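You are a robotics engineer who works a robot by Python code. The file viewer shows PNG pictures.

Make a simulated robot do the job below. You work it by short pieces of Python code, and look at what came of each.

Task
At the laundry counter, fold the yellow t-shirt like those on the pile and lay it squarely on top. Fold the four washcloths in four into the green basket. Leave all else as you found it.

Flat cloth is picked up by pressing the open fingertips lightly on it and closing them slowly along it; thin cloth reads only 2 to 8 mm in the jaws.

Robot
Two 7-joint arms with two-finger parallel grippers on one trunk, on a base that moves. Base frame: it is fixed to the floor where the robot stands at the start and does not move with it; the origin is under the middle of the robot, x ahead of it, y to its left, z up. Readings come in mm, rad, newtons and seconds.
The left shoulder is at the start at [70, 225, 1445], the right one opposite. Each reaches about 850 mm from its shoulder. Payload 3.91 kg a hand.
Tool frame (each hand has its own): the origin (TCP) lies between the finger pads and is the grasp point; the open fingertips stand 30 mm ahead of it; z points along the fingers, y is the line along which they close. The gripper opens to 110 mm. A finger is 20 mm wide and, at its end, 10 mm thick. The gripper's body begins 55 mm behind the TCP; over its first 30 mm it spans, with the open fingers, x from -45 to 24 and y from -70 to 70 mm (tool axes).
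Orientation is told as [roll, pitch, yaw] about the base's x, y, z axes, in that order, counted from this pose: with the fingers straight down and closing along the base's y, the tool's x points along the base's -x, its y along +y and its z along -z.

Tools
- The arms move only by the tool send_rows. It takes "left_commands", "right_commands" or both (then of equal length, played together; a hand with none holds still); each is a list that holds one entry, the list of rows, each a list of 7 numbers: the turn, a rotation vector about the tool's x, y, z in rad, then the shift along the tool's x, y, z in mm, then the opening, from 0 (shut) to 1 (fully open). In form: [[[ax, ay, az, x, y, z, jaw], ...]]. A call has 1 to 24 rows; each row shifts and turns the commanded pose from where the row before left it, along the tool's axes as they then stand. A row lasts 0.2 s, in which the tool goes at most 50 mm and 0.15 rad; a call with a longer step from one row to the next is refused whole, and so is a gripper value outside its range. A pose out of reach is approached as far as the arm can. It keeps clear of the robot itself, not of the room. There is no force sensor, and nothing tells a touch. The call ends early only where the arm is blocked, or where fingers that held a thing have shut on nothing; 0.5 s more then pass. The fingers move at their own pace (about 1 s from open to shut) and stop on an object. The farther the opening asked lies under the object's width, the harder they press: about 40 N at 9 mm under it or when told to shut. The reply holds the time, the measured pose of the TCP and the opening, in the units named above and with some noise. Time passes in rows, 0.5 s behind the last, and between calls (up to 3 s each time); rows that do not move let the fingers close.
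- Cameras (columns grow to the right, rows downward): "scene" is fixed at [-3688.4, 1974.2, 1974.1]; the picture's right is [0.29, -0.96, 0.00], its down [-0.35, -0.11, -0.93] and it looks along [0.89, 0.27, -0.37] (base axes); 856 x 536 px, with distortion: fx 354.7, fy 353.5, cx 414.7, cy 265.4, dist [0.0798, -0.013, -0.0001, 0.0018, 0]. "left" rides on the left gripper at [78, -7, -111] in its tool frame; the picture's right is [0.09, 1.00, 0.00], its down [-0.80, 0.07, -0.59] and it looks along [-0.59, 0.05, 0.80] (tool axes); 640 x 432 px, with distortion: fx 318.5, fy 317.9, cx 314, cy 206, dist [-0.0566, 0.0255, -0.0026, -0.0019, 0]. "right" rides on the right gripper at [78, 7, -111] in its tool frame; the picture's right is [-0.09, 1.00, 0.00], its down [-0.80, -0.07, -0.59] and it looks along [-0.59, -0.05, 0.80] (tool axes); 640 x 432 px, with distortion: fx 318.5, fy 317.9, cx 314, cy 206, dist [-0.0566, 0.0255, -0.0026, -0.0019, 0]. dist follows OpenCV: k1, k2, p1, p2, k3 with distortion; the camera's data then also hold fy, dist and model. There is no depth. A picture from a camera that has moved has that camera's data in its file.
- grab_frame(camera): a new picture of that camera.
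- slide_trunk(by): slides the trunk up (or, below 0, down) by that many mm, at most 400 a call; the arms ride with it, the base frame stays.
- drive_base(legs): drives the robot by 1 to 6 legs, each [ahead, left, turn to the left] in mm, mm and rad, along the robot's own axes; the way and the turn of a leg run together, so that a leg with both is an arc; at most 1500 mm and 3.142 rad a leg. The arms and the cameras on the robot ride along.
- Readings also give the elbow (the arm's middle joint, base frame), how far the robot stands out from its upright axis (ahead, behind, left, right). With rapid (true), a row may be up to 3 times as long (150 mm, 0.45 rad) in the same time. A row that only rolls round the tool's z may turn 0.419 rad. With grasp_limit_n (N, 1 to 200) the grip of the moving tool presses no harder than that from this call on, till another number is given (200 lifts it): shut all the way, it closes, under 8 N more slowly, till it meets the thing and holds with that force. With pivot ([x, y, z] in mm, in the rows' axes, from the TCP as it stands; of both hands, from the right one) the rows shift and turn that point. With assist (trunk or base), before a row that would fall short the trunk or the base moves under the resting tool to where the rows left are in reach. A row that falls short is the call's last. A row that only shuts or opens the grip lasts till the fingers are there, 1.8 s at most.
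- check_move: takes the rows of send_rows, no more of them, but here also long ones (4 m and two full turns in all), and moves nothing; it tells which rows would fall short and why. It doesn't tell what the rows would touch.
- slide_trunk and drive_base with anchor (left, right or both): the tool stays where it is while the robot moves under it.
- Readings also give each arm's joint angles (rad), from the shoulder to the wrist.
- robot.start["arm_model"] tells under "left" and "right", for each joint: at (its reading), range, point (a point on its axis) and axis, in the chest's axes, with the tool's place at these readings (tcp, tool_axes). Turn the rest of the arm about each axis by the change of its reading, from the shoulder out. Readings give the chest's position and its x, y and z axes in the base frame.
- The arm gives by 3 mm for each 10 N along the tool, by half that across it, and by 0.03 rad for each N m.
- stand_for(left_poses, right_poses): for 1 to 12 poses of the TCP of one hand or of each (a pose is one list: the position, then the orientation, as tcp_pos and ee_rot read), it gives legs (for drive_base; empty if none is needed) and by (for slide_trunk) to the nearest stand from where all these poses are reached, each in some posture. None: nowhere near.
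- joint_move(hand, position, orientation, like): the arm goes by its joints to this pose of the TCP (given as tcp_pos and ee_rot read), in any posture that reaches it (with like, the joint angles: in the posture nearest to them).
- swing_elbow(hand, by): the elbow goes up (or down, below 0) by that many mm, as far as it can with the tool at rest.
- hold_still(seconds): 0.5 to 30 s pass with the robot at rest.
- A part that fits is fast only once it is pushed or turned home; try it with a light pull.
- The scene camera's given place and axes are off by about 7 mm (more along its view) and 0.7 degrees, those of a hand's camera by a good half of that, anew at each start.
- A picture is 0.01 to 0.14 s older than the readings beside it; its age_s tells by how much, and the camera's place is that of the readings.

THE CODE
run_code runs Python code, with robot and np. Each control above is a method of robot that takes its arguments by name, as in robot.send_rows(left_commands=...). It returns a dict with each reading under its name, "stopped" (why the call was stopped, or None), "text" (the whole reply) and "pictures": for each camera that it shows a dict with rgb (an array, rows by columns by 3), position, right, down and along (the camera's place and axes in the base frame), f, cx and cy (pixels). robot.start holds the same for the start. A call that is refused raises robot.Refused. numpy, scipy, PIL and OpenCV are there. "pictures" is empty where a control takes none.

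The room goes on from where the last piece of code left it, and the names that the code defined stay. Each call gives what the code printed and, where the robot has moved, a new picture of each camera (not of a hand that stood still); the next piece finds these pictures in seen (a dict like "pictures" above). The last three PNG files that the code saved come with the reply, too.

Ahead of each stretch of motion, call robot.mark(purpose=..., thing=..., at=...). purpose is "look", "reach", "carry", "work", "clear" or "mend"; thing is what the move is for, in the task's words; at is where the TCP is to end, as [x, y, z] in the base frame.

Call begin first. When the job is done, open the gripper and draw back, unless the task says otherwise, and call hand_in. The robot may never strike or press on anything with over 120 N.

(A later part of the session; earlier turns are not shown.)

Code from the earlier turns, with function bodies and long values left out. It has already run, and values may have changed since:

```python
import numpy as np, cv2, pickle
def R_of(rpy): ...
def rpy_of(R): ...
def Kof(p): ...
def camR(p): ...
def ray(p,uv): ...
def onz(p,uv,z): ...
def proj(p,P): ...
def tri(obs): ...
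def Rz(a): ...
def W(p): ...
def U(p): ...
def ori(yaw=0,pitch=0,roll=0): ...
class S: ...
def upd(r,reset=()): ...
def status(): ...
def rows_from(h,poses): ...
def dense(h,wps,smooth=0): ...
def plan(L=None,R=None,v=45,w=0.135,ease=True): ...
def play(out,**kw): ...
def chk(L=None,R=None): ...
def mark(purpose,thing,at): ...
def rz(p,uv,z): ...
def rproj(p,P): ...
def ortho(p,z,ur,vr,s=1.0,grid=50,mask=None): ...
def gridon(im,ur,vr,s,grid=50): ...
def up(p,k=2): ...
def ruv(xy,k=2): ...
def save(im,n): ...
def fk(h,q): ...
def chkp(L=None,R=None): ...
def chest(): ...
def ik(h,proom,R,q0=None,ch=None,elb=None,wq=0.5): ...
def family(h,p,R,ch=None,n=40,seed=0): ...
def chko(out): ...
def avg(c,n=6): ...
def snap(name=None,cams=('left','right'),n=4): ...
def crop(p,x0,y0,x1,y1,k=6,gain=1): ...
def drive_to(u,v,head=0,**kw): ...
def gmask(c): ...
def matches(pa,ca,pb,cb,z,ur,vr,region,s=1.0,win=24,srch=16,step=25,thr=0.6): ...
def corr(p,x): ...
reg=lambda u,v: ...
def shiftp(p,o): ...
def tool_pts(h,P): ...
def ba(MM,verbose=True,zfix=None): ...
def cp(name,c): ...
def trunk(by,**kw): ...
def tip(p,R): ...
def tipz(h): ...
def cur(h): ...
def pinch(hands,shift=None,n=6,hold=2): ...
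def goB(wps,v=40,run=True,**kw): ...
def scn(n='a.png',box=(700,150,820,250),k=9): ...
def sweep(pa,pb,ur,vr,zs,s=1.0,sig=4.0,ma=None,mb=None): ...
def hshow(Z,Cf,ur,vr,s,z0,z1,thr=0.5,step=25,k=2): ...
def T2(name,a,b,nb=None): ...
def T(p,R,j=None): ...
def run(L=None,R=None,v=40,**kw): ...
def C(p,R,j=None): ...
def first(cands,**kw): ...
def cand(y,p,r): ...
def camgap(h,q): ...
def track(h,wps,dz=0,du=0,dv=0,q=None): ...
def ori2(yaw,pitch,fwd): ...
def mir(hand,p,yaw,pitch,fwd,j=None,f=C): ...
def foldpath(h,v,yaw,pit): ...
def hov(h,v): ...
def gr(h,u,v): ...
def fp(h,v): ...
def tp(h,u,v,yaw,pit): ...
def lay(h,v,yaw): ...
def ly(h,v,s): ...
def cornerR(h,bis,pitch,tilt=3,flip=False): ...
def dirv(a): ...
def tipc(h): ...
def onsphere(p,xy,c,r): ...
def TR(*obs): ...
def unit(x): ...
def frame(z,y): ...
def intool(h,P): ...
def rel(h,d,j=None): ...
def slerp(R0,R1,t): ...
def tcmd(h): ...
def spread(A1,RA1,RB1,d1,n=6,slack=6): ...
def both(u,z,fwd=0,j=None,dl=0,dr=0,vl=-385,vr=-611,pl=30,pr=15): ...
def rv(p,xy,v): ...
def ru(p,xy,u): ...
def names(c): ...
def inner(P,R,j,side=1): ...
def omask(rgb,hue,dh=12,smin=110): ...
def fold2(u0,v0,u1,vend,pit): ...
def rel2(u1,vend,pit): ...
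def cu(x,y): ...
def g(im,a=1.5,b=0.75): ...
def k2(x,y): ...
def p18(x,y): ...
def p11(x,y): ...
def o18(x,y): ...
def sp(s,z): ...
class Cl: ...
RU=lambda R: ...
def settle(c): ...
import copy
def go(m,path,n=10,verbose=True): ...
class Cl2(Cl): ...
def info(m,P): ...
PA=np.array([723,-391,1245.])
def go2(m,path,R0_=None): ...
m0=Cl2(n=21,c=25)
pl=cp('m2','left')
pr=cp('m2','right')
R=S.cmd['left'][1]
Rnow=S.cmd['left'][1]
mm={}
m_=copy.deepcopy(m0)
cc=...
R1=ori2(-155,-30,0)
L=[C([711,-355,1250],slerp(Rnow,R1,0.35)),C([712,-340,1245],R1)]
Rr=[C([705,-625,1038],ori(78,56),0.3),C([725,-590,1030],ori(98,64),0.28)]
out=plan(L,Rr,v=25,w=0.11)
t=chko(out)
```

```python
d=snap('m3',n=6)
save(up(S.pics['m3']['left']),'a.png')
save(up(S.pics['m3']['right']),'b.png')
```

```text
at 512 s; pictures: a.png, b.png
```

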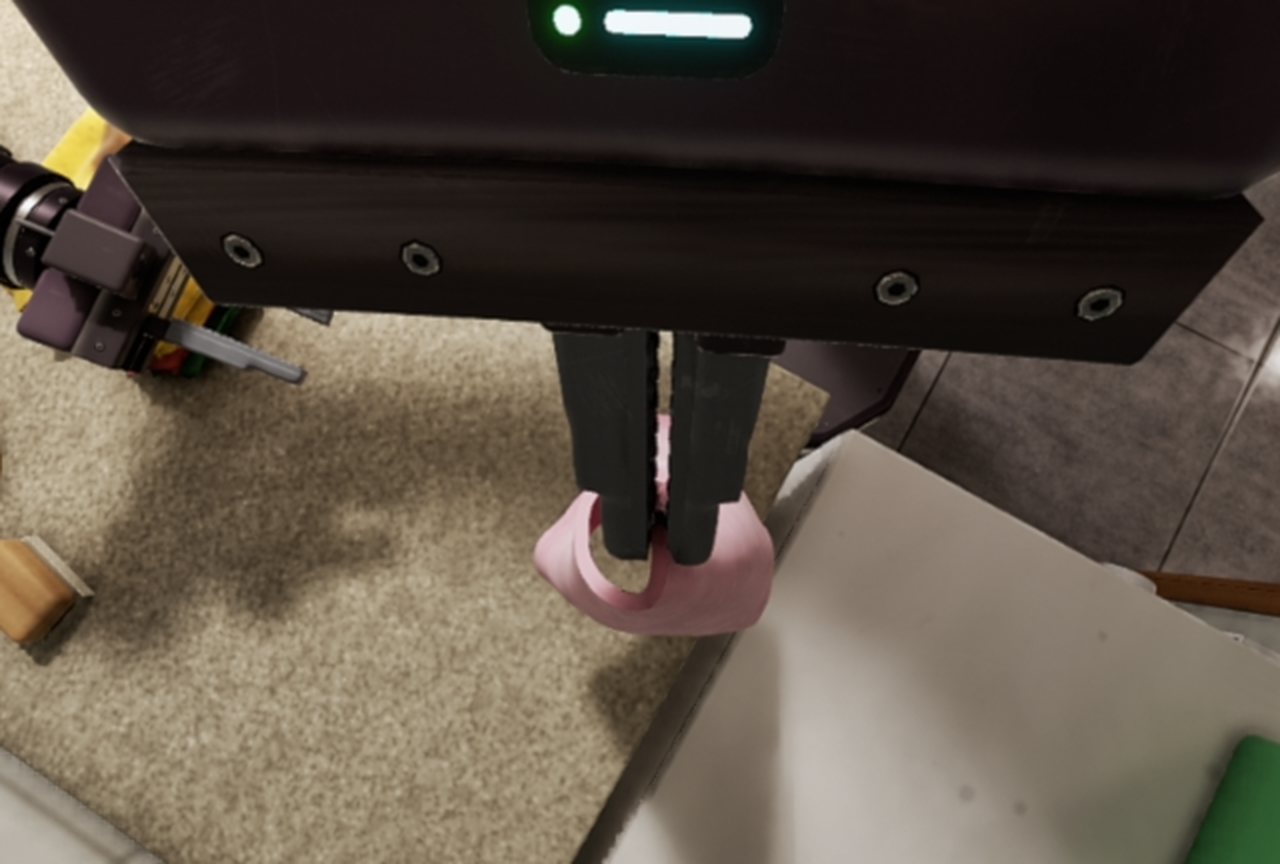

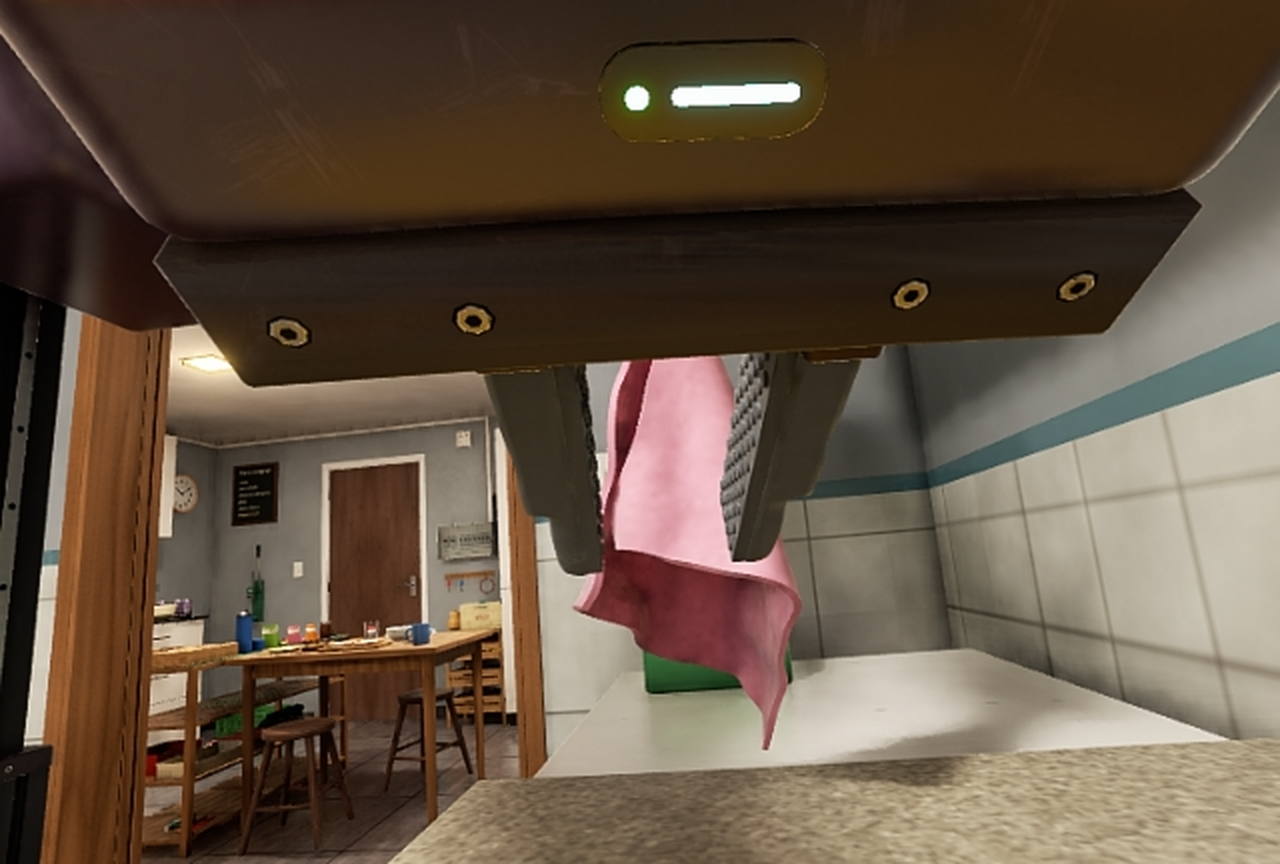

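```python
d=snap('m3',n=8)
save(g(crop(S.pics['m3']['right'],540,340,840,770,5),1.2,0.9),'b.png')
save(g(crop(S.pics['m3']['left'],560,380,760,640,7),1.1,0.9),'a.png')
pl=cp('m3','left');pr=cp('m3','right');A=tipc('left')
print(U(np.array(pl['position'])),U(np.array(pr['position'])))
for xy in [(573,607),(617,548),(766,749)]:
    print(xy,[(rv(pr,xy,v).round(),round(np.linalg.norm(rv(pr,xy,v)-A))) for v in (-300,-350,-380,-410,-440)])
for xy in [(664,415)]:
    print(xy,[rz(pl,ruv(xy),z)[0].round() for z in (1000,1020,1040,1100)])
print(T2('m3',(664,415),(573,607)),T2('m3',(664,415),(617,548)))
print('prev |B-A|',np.linalg.norm(np.array([775,-441,1014])-[708,-393.6,1251.6]))
```

```text
[ 711.03054236 -334.3666066  1399.37217161] [ 738.40036356 -750.42353219 1020.54314278]
(573, 607) [(array([ 635., -300., 1000.]), 260), (array([ 646., -350., 1002.]), 252), (array([ 653., -380., 1003.]), 252), (array([ 660., -410., 1005.]), 255), (array([ 667., -440., 1006.]), 262)]
(617, 548) [(array([ 669., -300., 1038.]), 215), (array([ 677., -350., 1036.]), 212), (array([ 682., -380., 1035.]), 216), (array([ 686., -410., 1034.]), 224), (array([ 691., -440., 1033.]), 235)]
(766, 749) [(array([ 758., -300.,  898.]), 352), (array([ 756., -350.,  912.]), 337), (array([ 755., -380.,  920.]), 330), (array([ 753., -410.,  928.]), 327), (array([ 752., -440.,  936.]), 327)]
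(664, 415) [array([ 653., -380., 1000.]), array([ 656., -378., 1020.]), array([ 659., -375., 1040.]), array([ 667., -369., 1100.])]
(array([ 653.2, -379.7, 1003.4]), 0.0) (array([ 669.3, -373.9, 1037.1]), 11.3)
prev |B-A| 251.37525733452756
at 512 s; pictures: b.png, a.png
```

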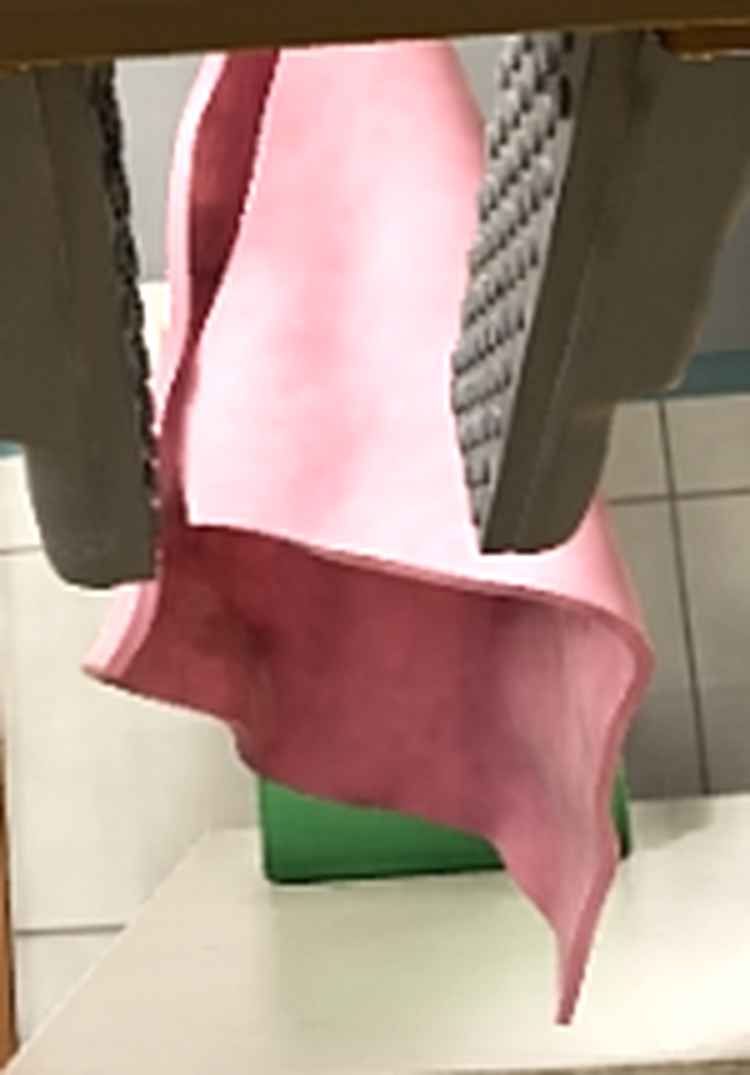

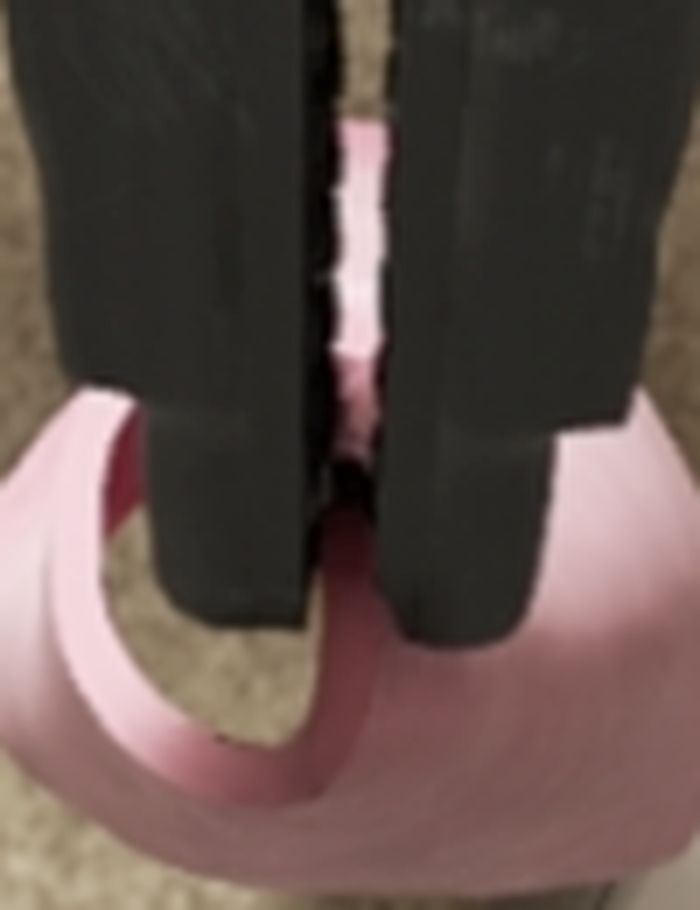

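```python
mark('reach','pink washcloth',[652,-410,1012])
print(run(None,[C([672,-550,1030],ori(83,68),0.25),C([624,-490,1026],ori(70,74),0.22)],v=28))
status()
```

```text
True
left room [ 697.5 -346.1 1270.9] err [-0.9  0.3 -0.1] rot err 0.007 grip 2.8 elb [ 514. -181. 1684.] q [ 2.54 -0.07 -2.16  2.06 -1.    0.26  0.82]
right room [ 613.9 -518.4 1033.6] err [-0.3 -1.3 -0.7] rot err 0.003 grip 23.1 elb [ 380. -873. 1347.] q [ 0.41  1.27 -1.45  1.87  0.14  0.55  0.66]
base room [ 266. -368.] head 0.2 chest z 1444.5 t 513.8 stopped None
at 514 s; pictures: scene, right
```

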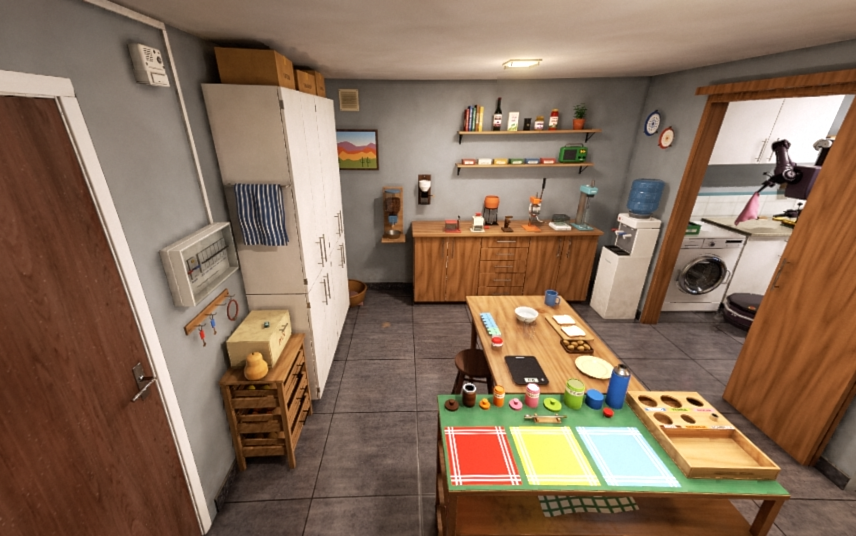

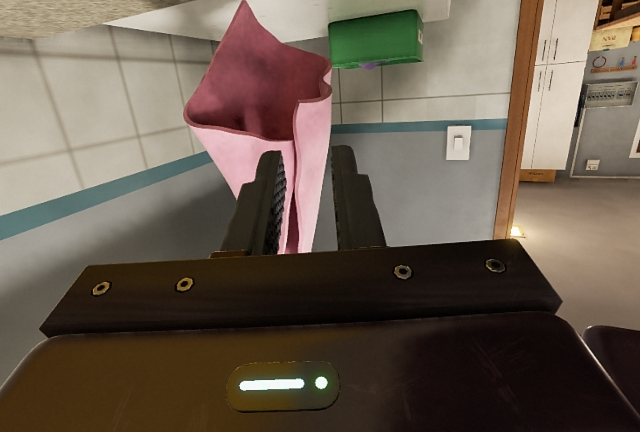

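```python
d=snap('m4',n=6)
save(up(S.pics['m4']['right']),'a.png')
save(g(crop(S.pics['m4']['right'],500,340,900,800,4),1.2,0.9),'b.png')
```

```text
at 516 s; pictures: a.png, b.png
```

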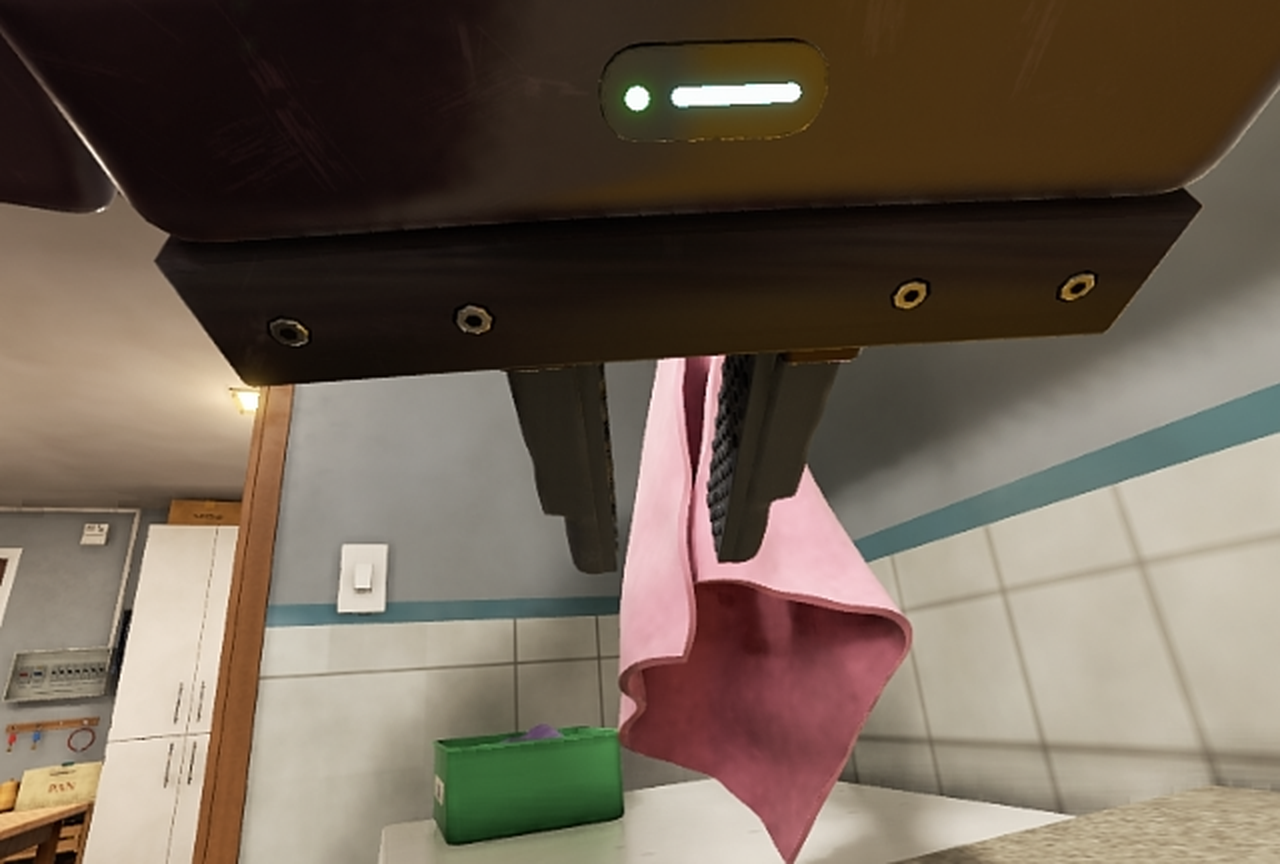

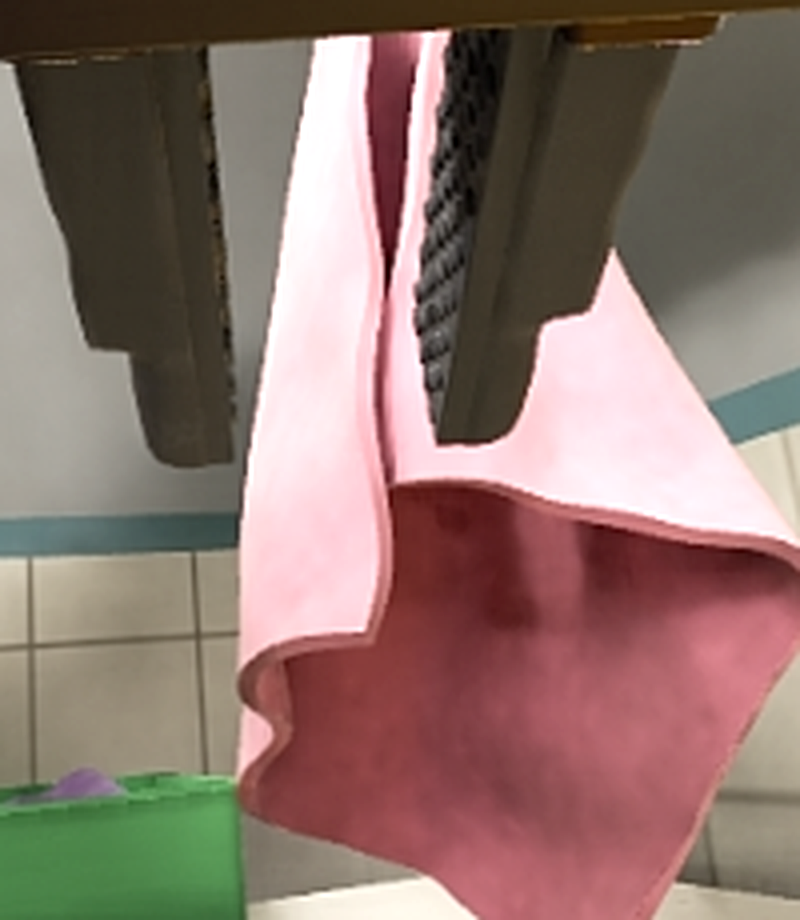

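```python
save(np.hstack([g(crop(S.pics['m3']['right'],560,520,660,670,12),1.2,0.9),g(crop(S.pics['m4']['right'],610,570,730,720,12),1.1,0.9)]),'b.png')
for a,b in [((585,612),(686,660)),((573,607),(686,660)),((573,607),(622,678)),((573,607),(640,663)),((632,630),(640,708)),((617,548),(696,582)),((603,580),(693,610))]:
    print(a,b,TR(('m3','right',a),('m4','right',b)))
```

```text
(585, 612) (686, 660) (array([ 665.7, -405.4, 1000. ]), [1.5, 1.5])
(573, 607) (686, 660) (array([ 661.6, -414. , 1001.6]), [3.5, 3.5])
(573, 607) (622, 678) (array([ 651.6, -370.4,  999. ]), [4.1, 4.1])
(573, 607) (640, 663) (array([ 654.8, -385. , 1001.7]), [2.0, 2.0])
(632, 630) (640, 708) (array([ 678.1, -318.6,  982.2]), [0.6, 0.6])
(617, 548) (696, 582) (array([ 682.9, -386.3, 1032.9]), [1.9, 1.9])
(603, 580) (693, 610) (array([ 675. , -397.4, 1017.7]), [0.2, 0.2])
at 516 s; pictures: b.png
```

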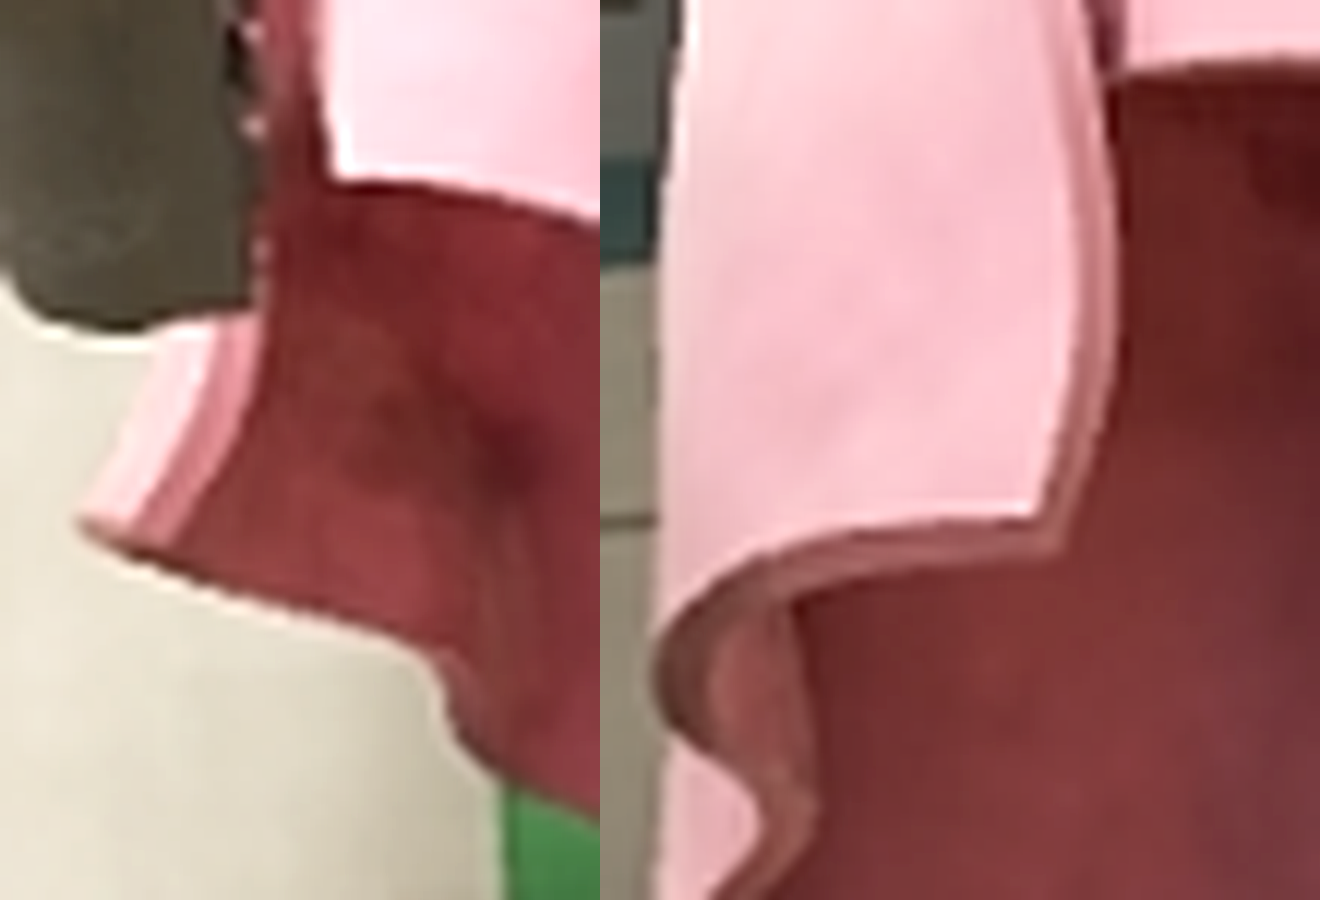

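```python
Rg=ori(108,79);zt=U(Rg[:,2]);tg=np.array([660.5,-382.5,1006])
mark('reach','pink washcloth',tg-30*zt)
Rr=[C([660,-468,1020],ori(92,77),0.22),C(tg-45*zt,Rg,0.22),C(tg-22*zt,Rg,0.22),C(tg,Rg,0.22)]
print(run(None,Rr,v=20))
status();print(tipc('right'))
d=snap('m5',('right',))
save(g(crop(S.pics['m5']['right'],480,340,900,800,4),1.2,0.9),'b.png')
```

```text
True
left room [ 697.8 -345.9 1270.8] err [-0.6  0.4 -0.2] rot err 0.007 grip 2.8 elb [ 514. -182. 1684.] q [ 2.54 -0.08 -2.15  2.06 -1.    0.26  0.83]
right room [ 669.3 -411.3 1011.2] err [-0.3 -0.8 -0.5] rot err 0.005 grip 23.1 elb [ 533. -760. 1292.] q [ 0.92  0.66 -1.7   1.25 -0.52  1.03  0.37]
base room [ 266. -368.] head 0.2 chest z 1444.5 t 518.5 stopped None
[ 660.06210394 -383.34334573 1005.36386058]
at 520 s; pictures: scene, right, b.png
```

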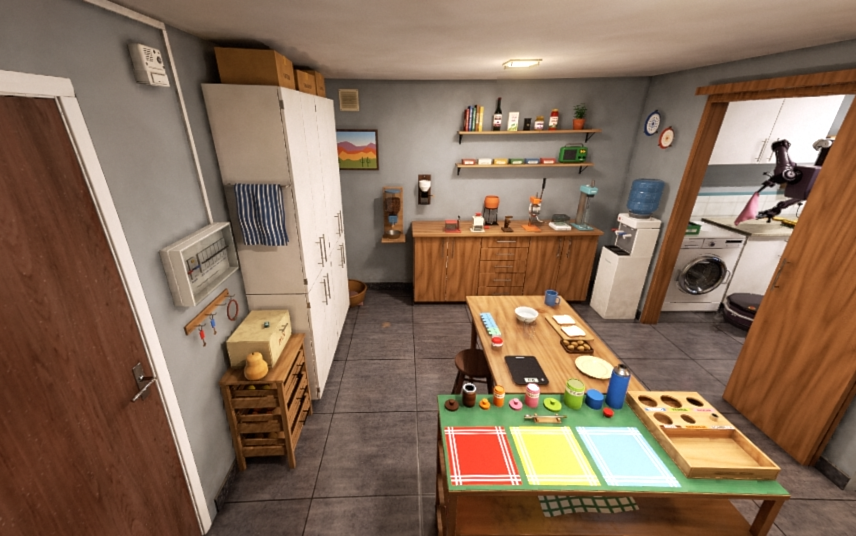

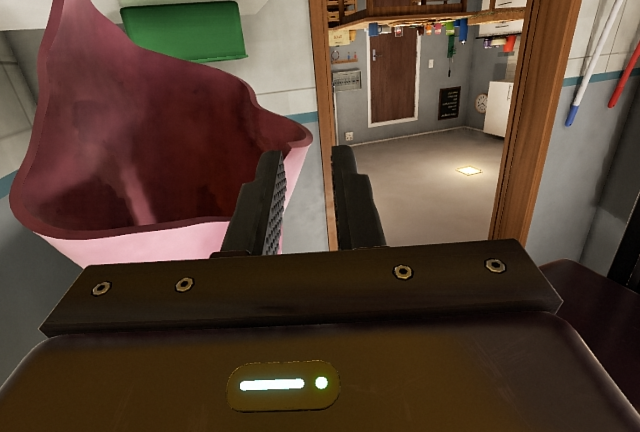

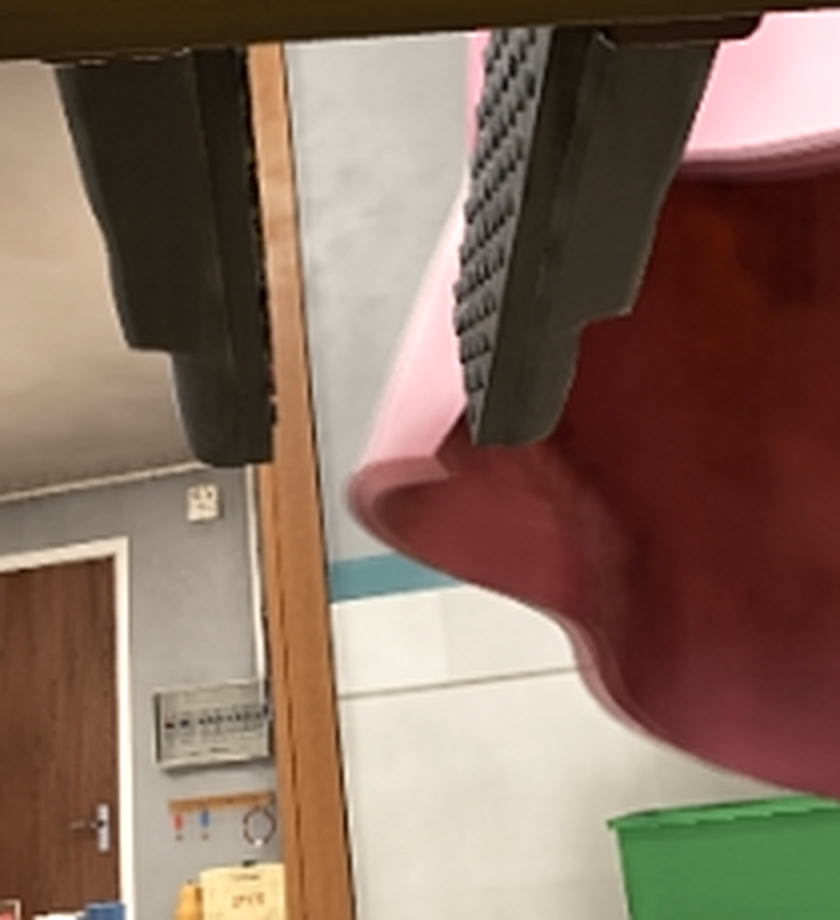

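```python
yt=U(Rg[:,1]);xt=U(Rg[:,0])
tg2=tg-7*yt+1*xt+1*zt
mark('mend','pink washcloth',tg2-30*zt)
out={'right':[(W(p),R,j) for p,R,j in [C(tg-8*zt-2*yt,Rg,0.28),C(tg2-16*zt,Rg,0.28),C(tg2-16*zt,Rg,0.28),C(tg2-10*zt,Rg,0.28),C(tg2-4*zt,Rg,0.28),C(tg2,Rg,0.28)]]}
play(out);status()
```

```text
left room [ 698.2 -346.  1270.8] err [-0.2  0.4 -0.2] rot err 0.007 grip 2.8 elb [ 514. -182. 1684.] q [ 2.54 -0.08 -2.15  2.06 -1.    0.26  0.83]
right room [ 676.1 -407.6 1009.3] err [ 0.1 -0.  -1.3] rot err 0.004 grip 31.1 elb [ 537. -753. 1290.] q [ 0.93  0.63 -1.7   1.21 -0.52  1.04  0.37]
base room [ 266. -368.] head 0.2 chest z 1444.5 t 521.5 stopped None
at 522 s; pictures: scene, right
```

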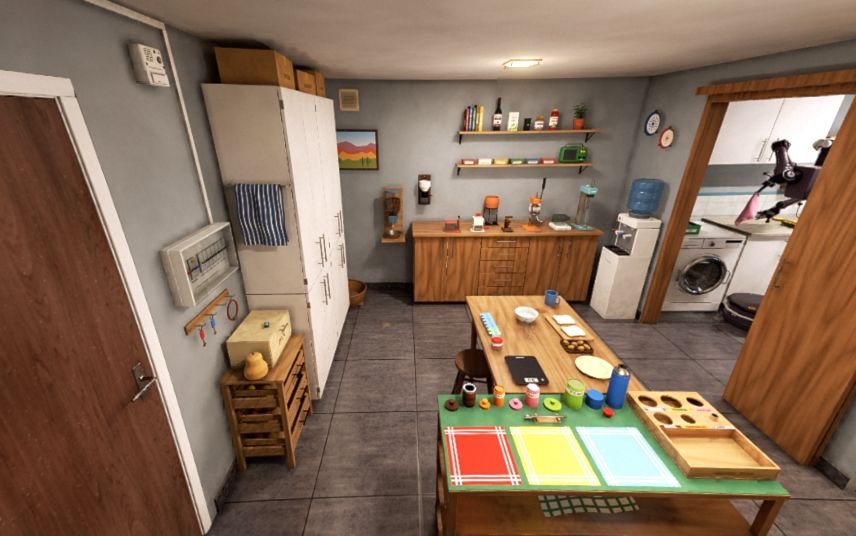

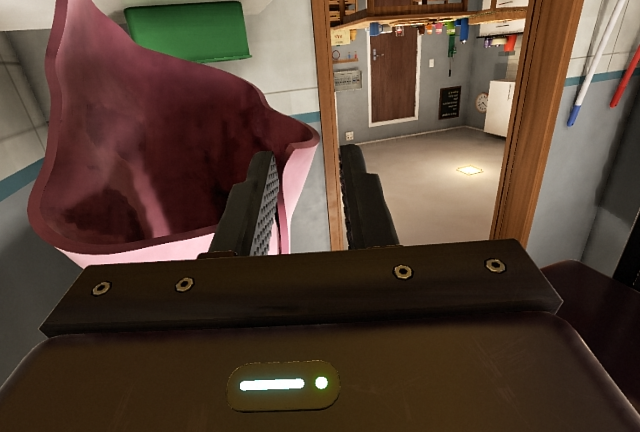

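```python
d=snap('m6',('right',))
save(g(crop(S.pics['m6']['right'],480,340,900,800,4),1.2,0.9),'b.png')
```

```text
at 523 s; pictures: b.png
```

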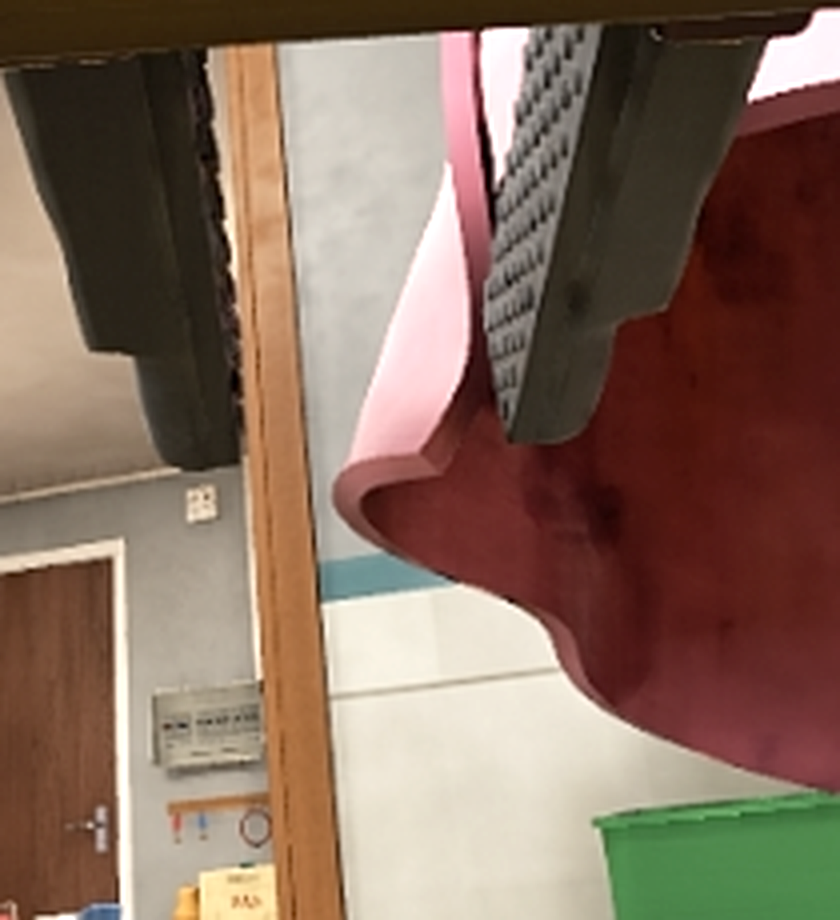

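```python
d=snap('m7',n=6)
save(g(crop(S.pics['m7']['right'],480,340,900,800,4),1.2,0.9),'b.png')
save(g(crop(S.pics['m7']['left'],400,300,860,700,4),1.2,0.9),'a.png')
print(TR(('m4','right',(686,660)),('m6','right',(700,575))))
print(TR(('m4','right',(686,660)),('m5','right',(702,575))))
print(TR(('m3','right',(585,612)),('m6','right',(700,575))))
pr=cp('m6','right');c=U(np.array(pr['position']));T=tipc('right')
for v in (-410,-400,-390,-380,-370):
    q=rv(pr,(700,575),v);print(q.round(1),[(round(float((q-T)@a),1)) for a in (xt,yt,zt)],round(np.linalg.norm(q-tipc('left'))))
print(TR(('m4','right',(640,708)),('m6','right',(756,650))))
print(TR(('m4','right',(791,862)),('m3','right',(766,749))))
```

```text
(array([ 676.3, -379. ,  995.5]), [4.5, 4.5])
(array([ 671.6, -389.5,  995.3]), [4.3, 4.3])
(array([ 662.1, -352.8,  998.5]), [7.5, 7.5])
[ 681.4 -410.   983. ] [26.5, -4.4, -28.8] 273
[ 679.4 -400.   985.7] [22.0, -5.5, -19.3] 268
[ 677.3 -390.   988.3] [17.5, -6.7, -9.9] 264
[ 675.3 -380.   990.9] [13.0, -7.8, -0.4] 260
[ 673.3 -370.   993.5] [8.5, -9.0, 9.0] 256
(array([ 677.8, -318.9,  980.9]), [0.8, 0.8])
(array([ 757.8, -307.3,  900. ]), [0.1, 0.1])
at 523 s; pictures: b.png, a.png
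```

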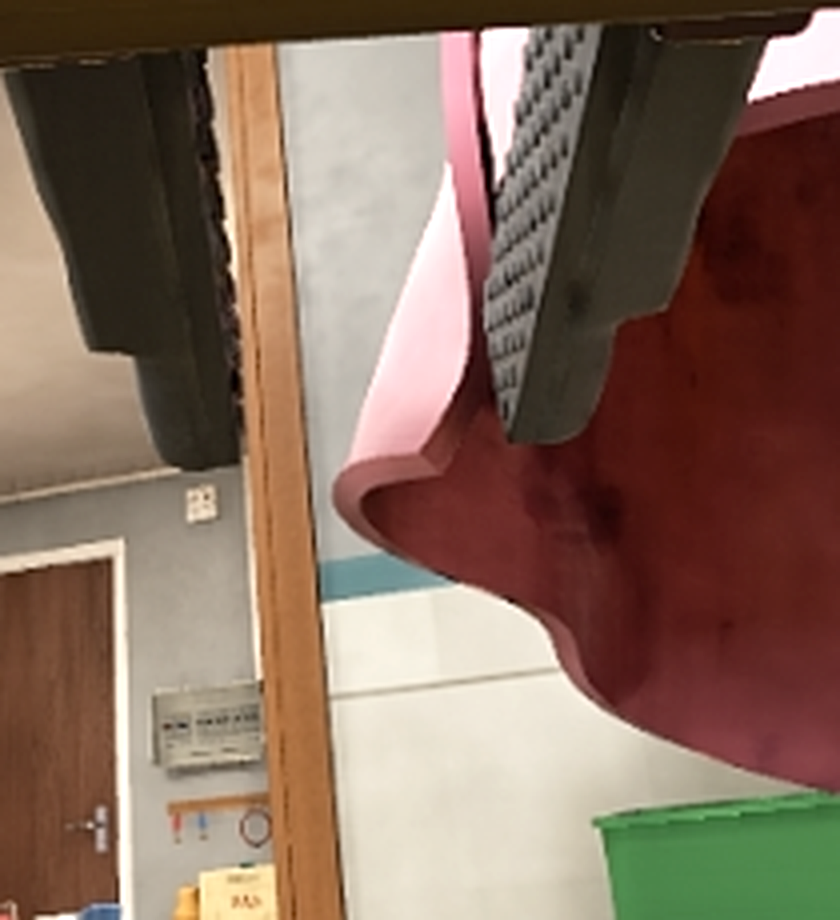

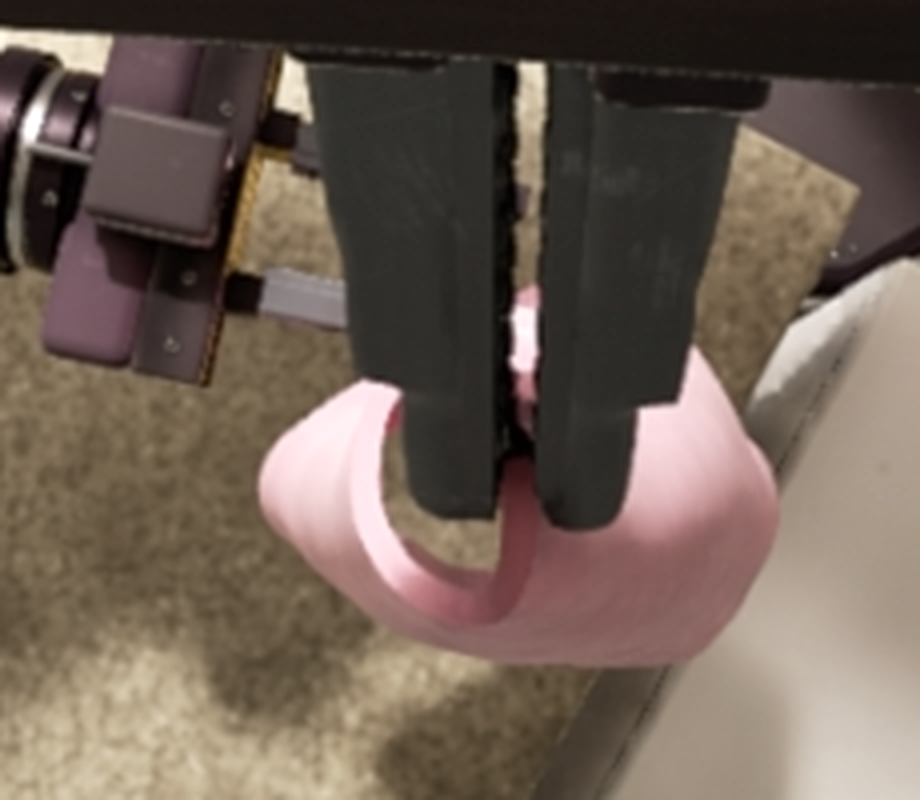

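```python
tg3=tg2+23*zt-3*yt+3*xt
mark('reach','pink washcloth',tg3-30*zt)
out={'right':[(W(p),R,j) for p,R,j in [C(tg2+t*(tg3-tg2)-2*yt*(1-t),Rg,0.28) for t in (0.2,0.5,0.8,1)]]}
play(out);status()
d=snap('m8',('right',))
save(g(crop(S.pics['m8']['right'],480,340,900,800,4),1.2,0.9),'b.png')
```

```text
left room [ 698.  -345.9 1270.8] err [-0.4  0.4 -0.2] rot err 0.007 grip 2.8 elb [ 514. -182. 1684.] q [ 2.54 -0.08 -2.15  2.06 -1.    0.26  0.83]
right room [ 672.2 -386.2 1002.1] err [ 0.1 -0.4 -1.1] rot err 0.005 grip 31.1 elb [ 539. -741. 1281.] q [ 0.9   0.58 -1.68  1.19 -0.51  1.01  0.38]
base room [ 266. -368.] head 0.2 chest z 1444.5 t 524.5 stopped None
at 526 s; pictures: scene, right, b.png
```

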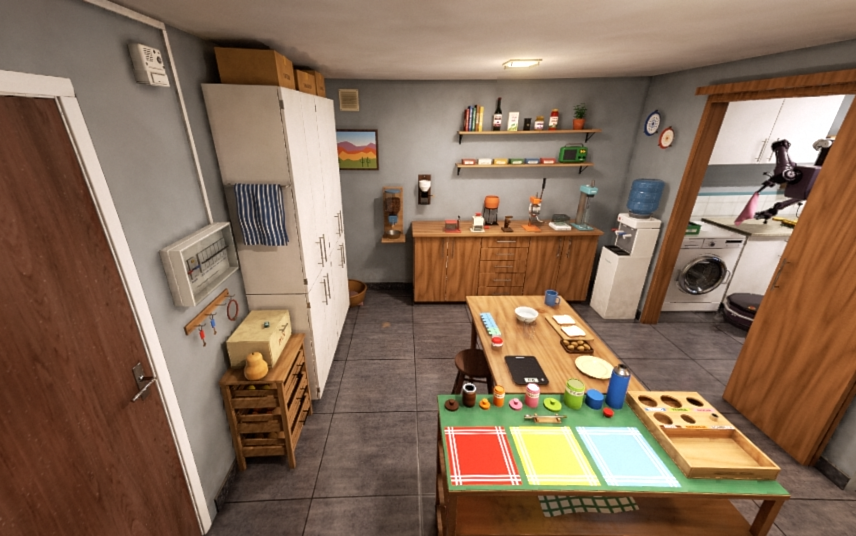

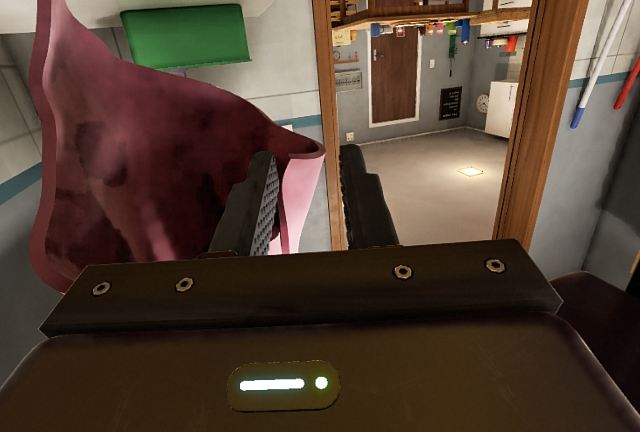

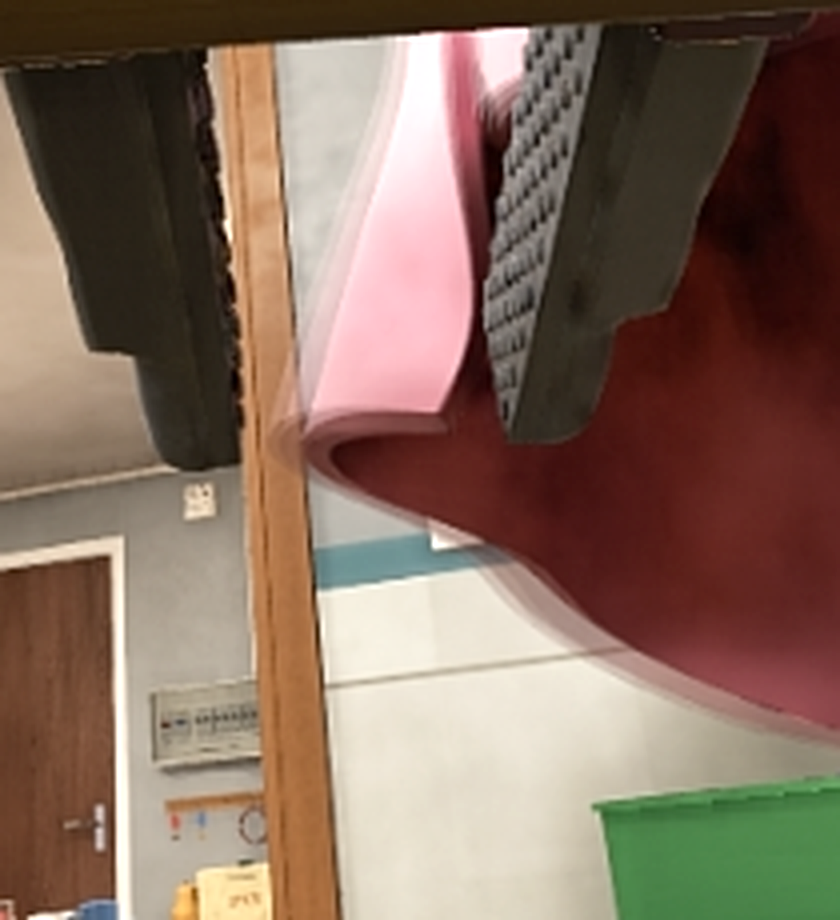

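```python
Rg2=ori(124,80);zt2=U(Rg2[:,2]);yt2=U(Rg2[:,1]);xt2=U(Rg2[:,0])
pre=np.array([692,-404,1003.])
mark('mend','pink washcloth',pre-30*zt2)
print(run(None,[C(tg3-24*zt-2*yt,ori(112,79),0.34),C(pre,Rg2,0.42)],v=15))
status()
```

```text
True
left room [ 698.1 -346.  1270.9] err [-0.3  0.3 -0.1] rot err 0.007 grip 2.8 elb [ 513. -182. 1684.] q [ 2.54 -0.08 -2.15  2.06 -1.    0.26  0.83]
right room [ 708.2 -429.3 1006.6] err [-0.3 -0.8 -1.6] rot err 0.005 grip 46.1 elb [ 593. -668. 1308.] q [ 1.12  0.31 -2.09  0.75 -0.52  1.51  0.28]
base room [ 266. -368.] head 0.2 chest z 1444.5 t 528.6 stopped None
at 529 s; pictures: scene, right
```

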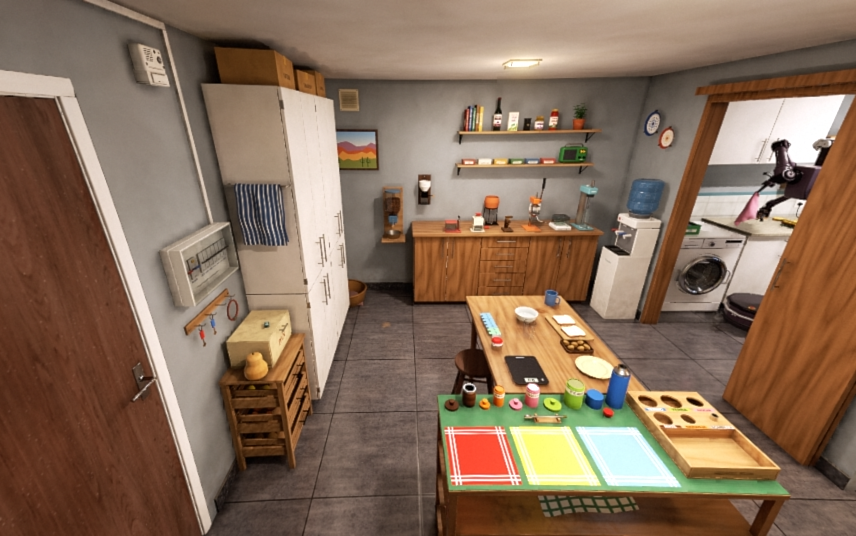

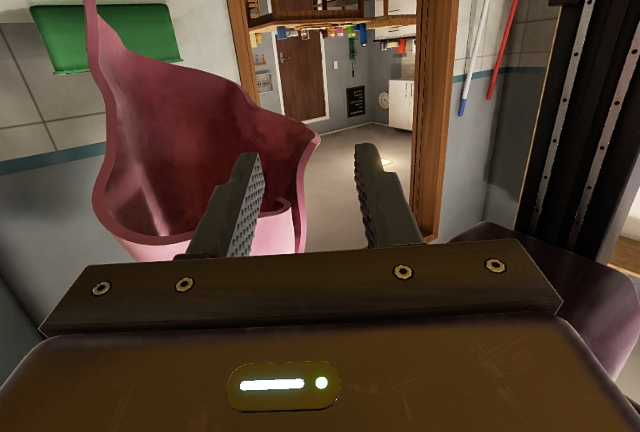

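```python
d=snap('m9',n=6)
save(g(crop(S.pics['m9']['right'],440,340,940,800,4),1.2,0.9),'b.png')
save(g(crop(S.pics['m9']['left'],400,300,860,700,4),1.2,0.9),'a.png')
```

```text
at 534 s; pictures: b.png, a.png
```

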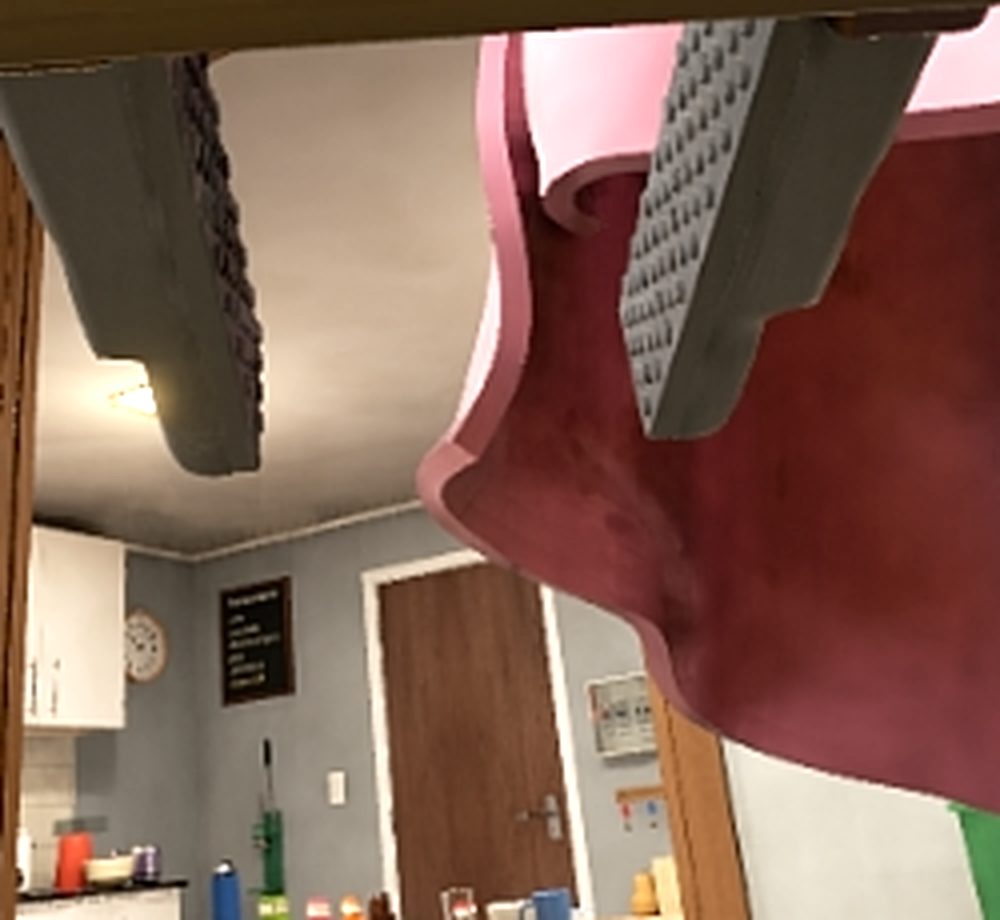

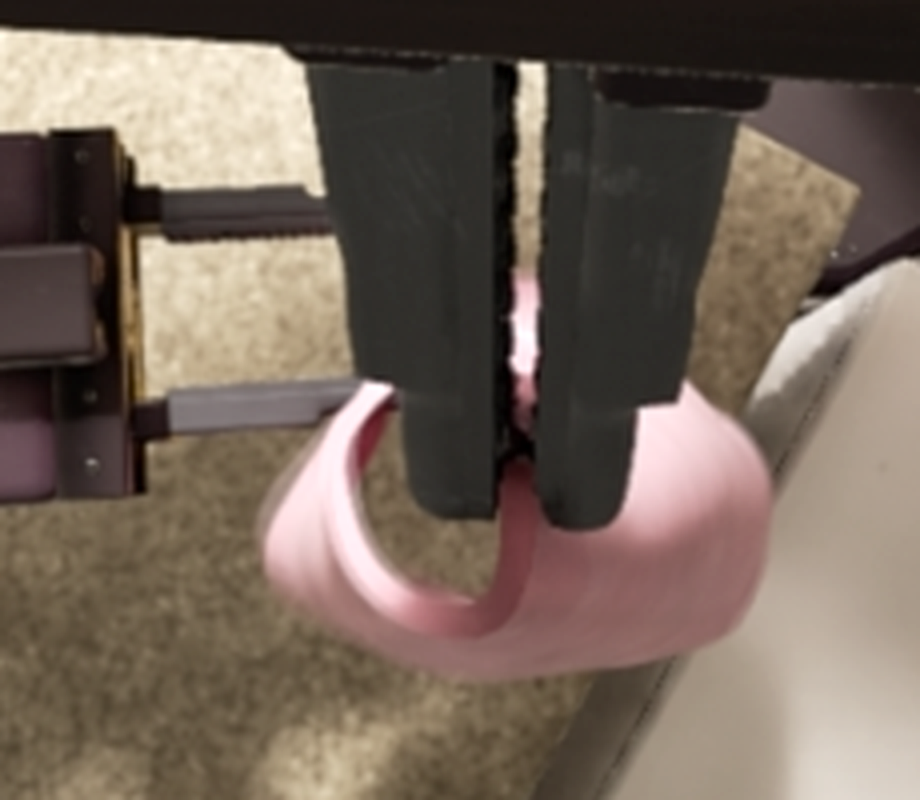

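```python
d=snap('m10',('right',),n=8)
save(g(crop(S.pics['m10']['right'],440,340,940,800,4),1.2,0.9),'b.png')
pr=cp('m10','right');T=tipc('right')
for v in (-415,-405,-395,-385,-375,-365):
    q=rv(pr,(671,565),v);print(q.round(1),[(round(float((q-T)@a),1)) for a in (xt2,yt2,zt2)],round(np.linalg.norm(q-tipc('left'))))
print(TR(('m4','right',(686,660)),('m10','right',(671,565))),TR(('m4','right',(640,708)),('m10','right',(762,655))))
```

```text
[ 699.8 -415.   988.5] [14.8, -1.0, -10.6] 267
[ 694.1 -405.   991.9] [9.5, -1.8, 0.1] 262
[ 688.4 -395.   995.3] [4.2, -2.7, 10.9] 257
[ 682.7 -385.   998.7] [-1.1, -3.5, 21.6] 252
[ 677. -375. 1002.] [-6.5, -4.4, 32.3] 248
[ 671.3 -365.  1005.4] [-11.8, -5.3, 43.0] 244
(array([ 678.7, -378.1, 1000.4]), [0.6, 0.6]) (array([ 677.8, -319.3,  981. ]), [0.6, 0.6])
at 534 s; pictures: b.png
```

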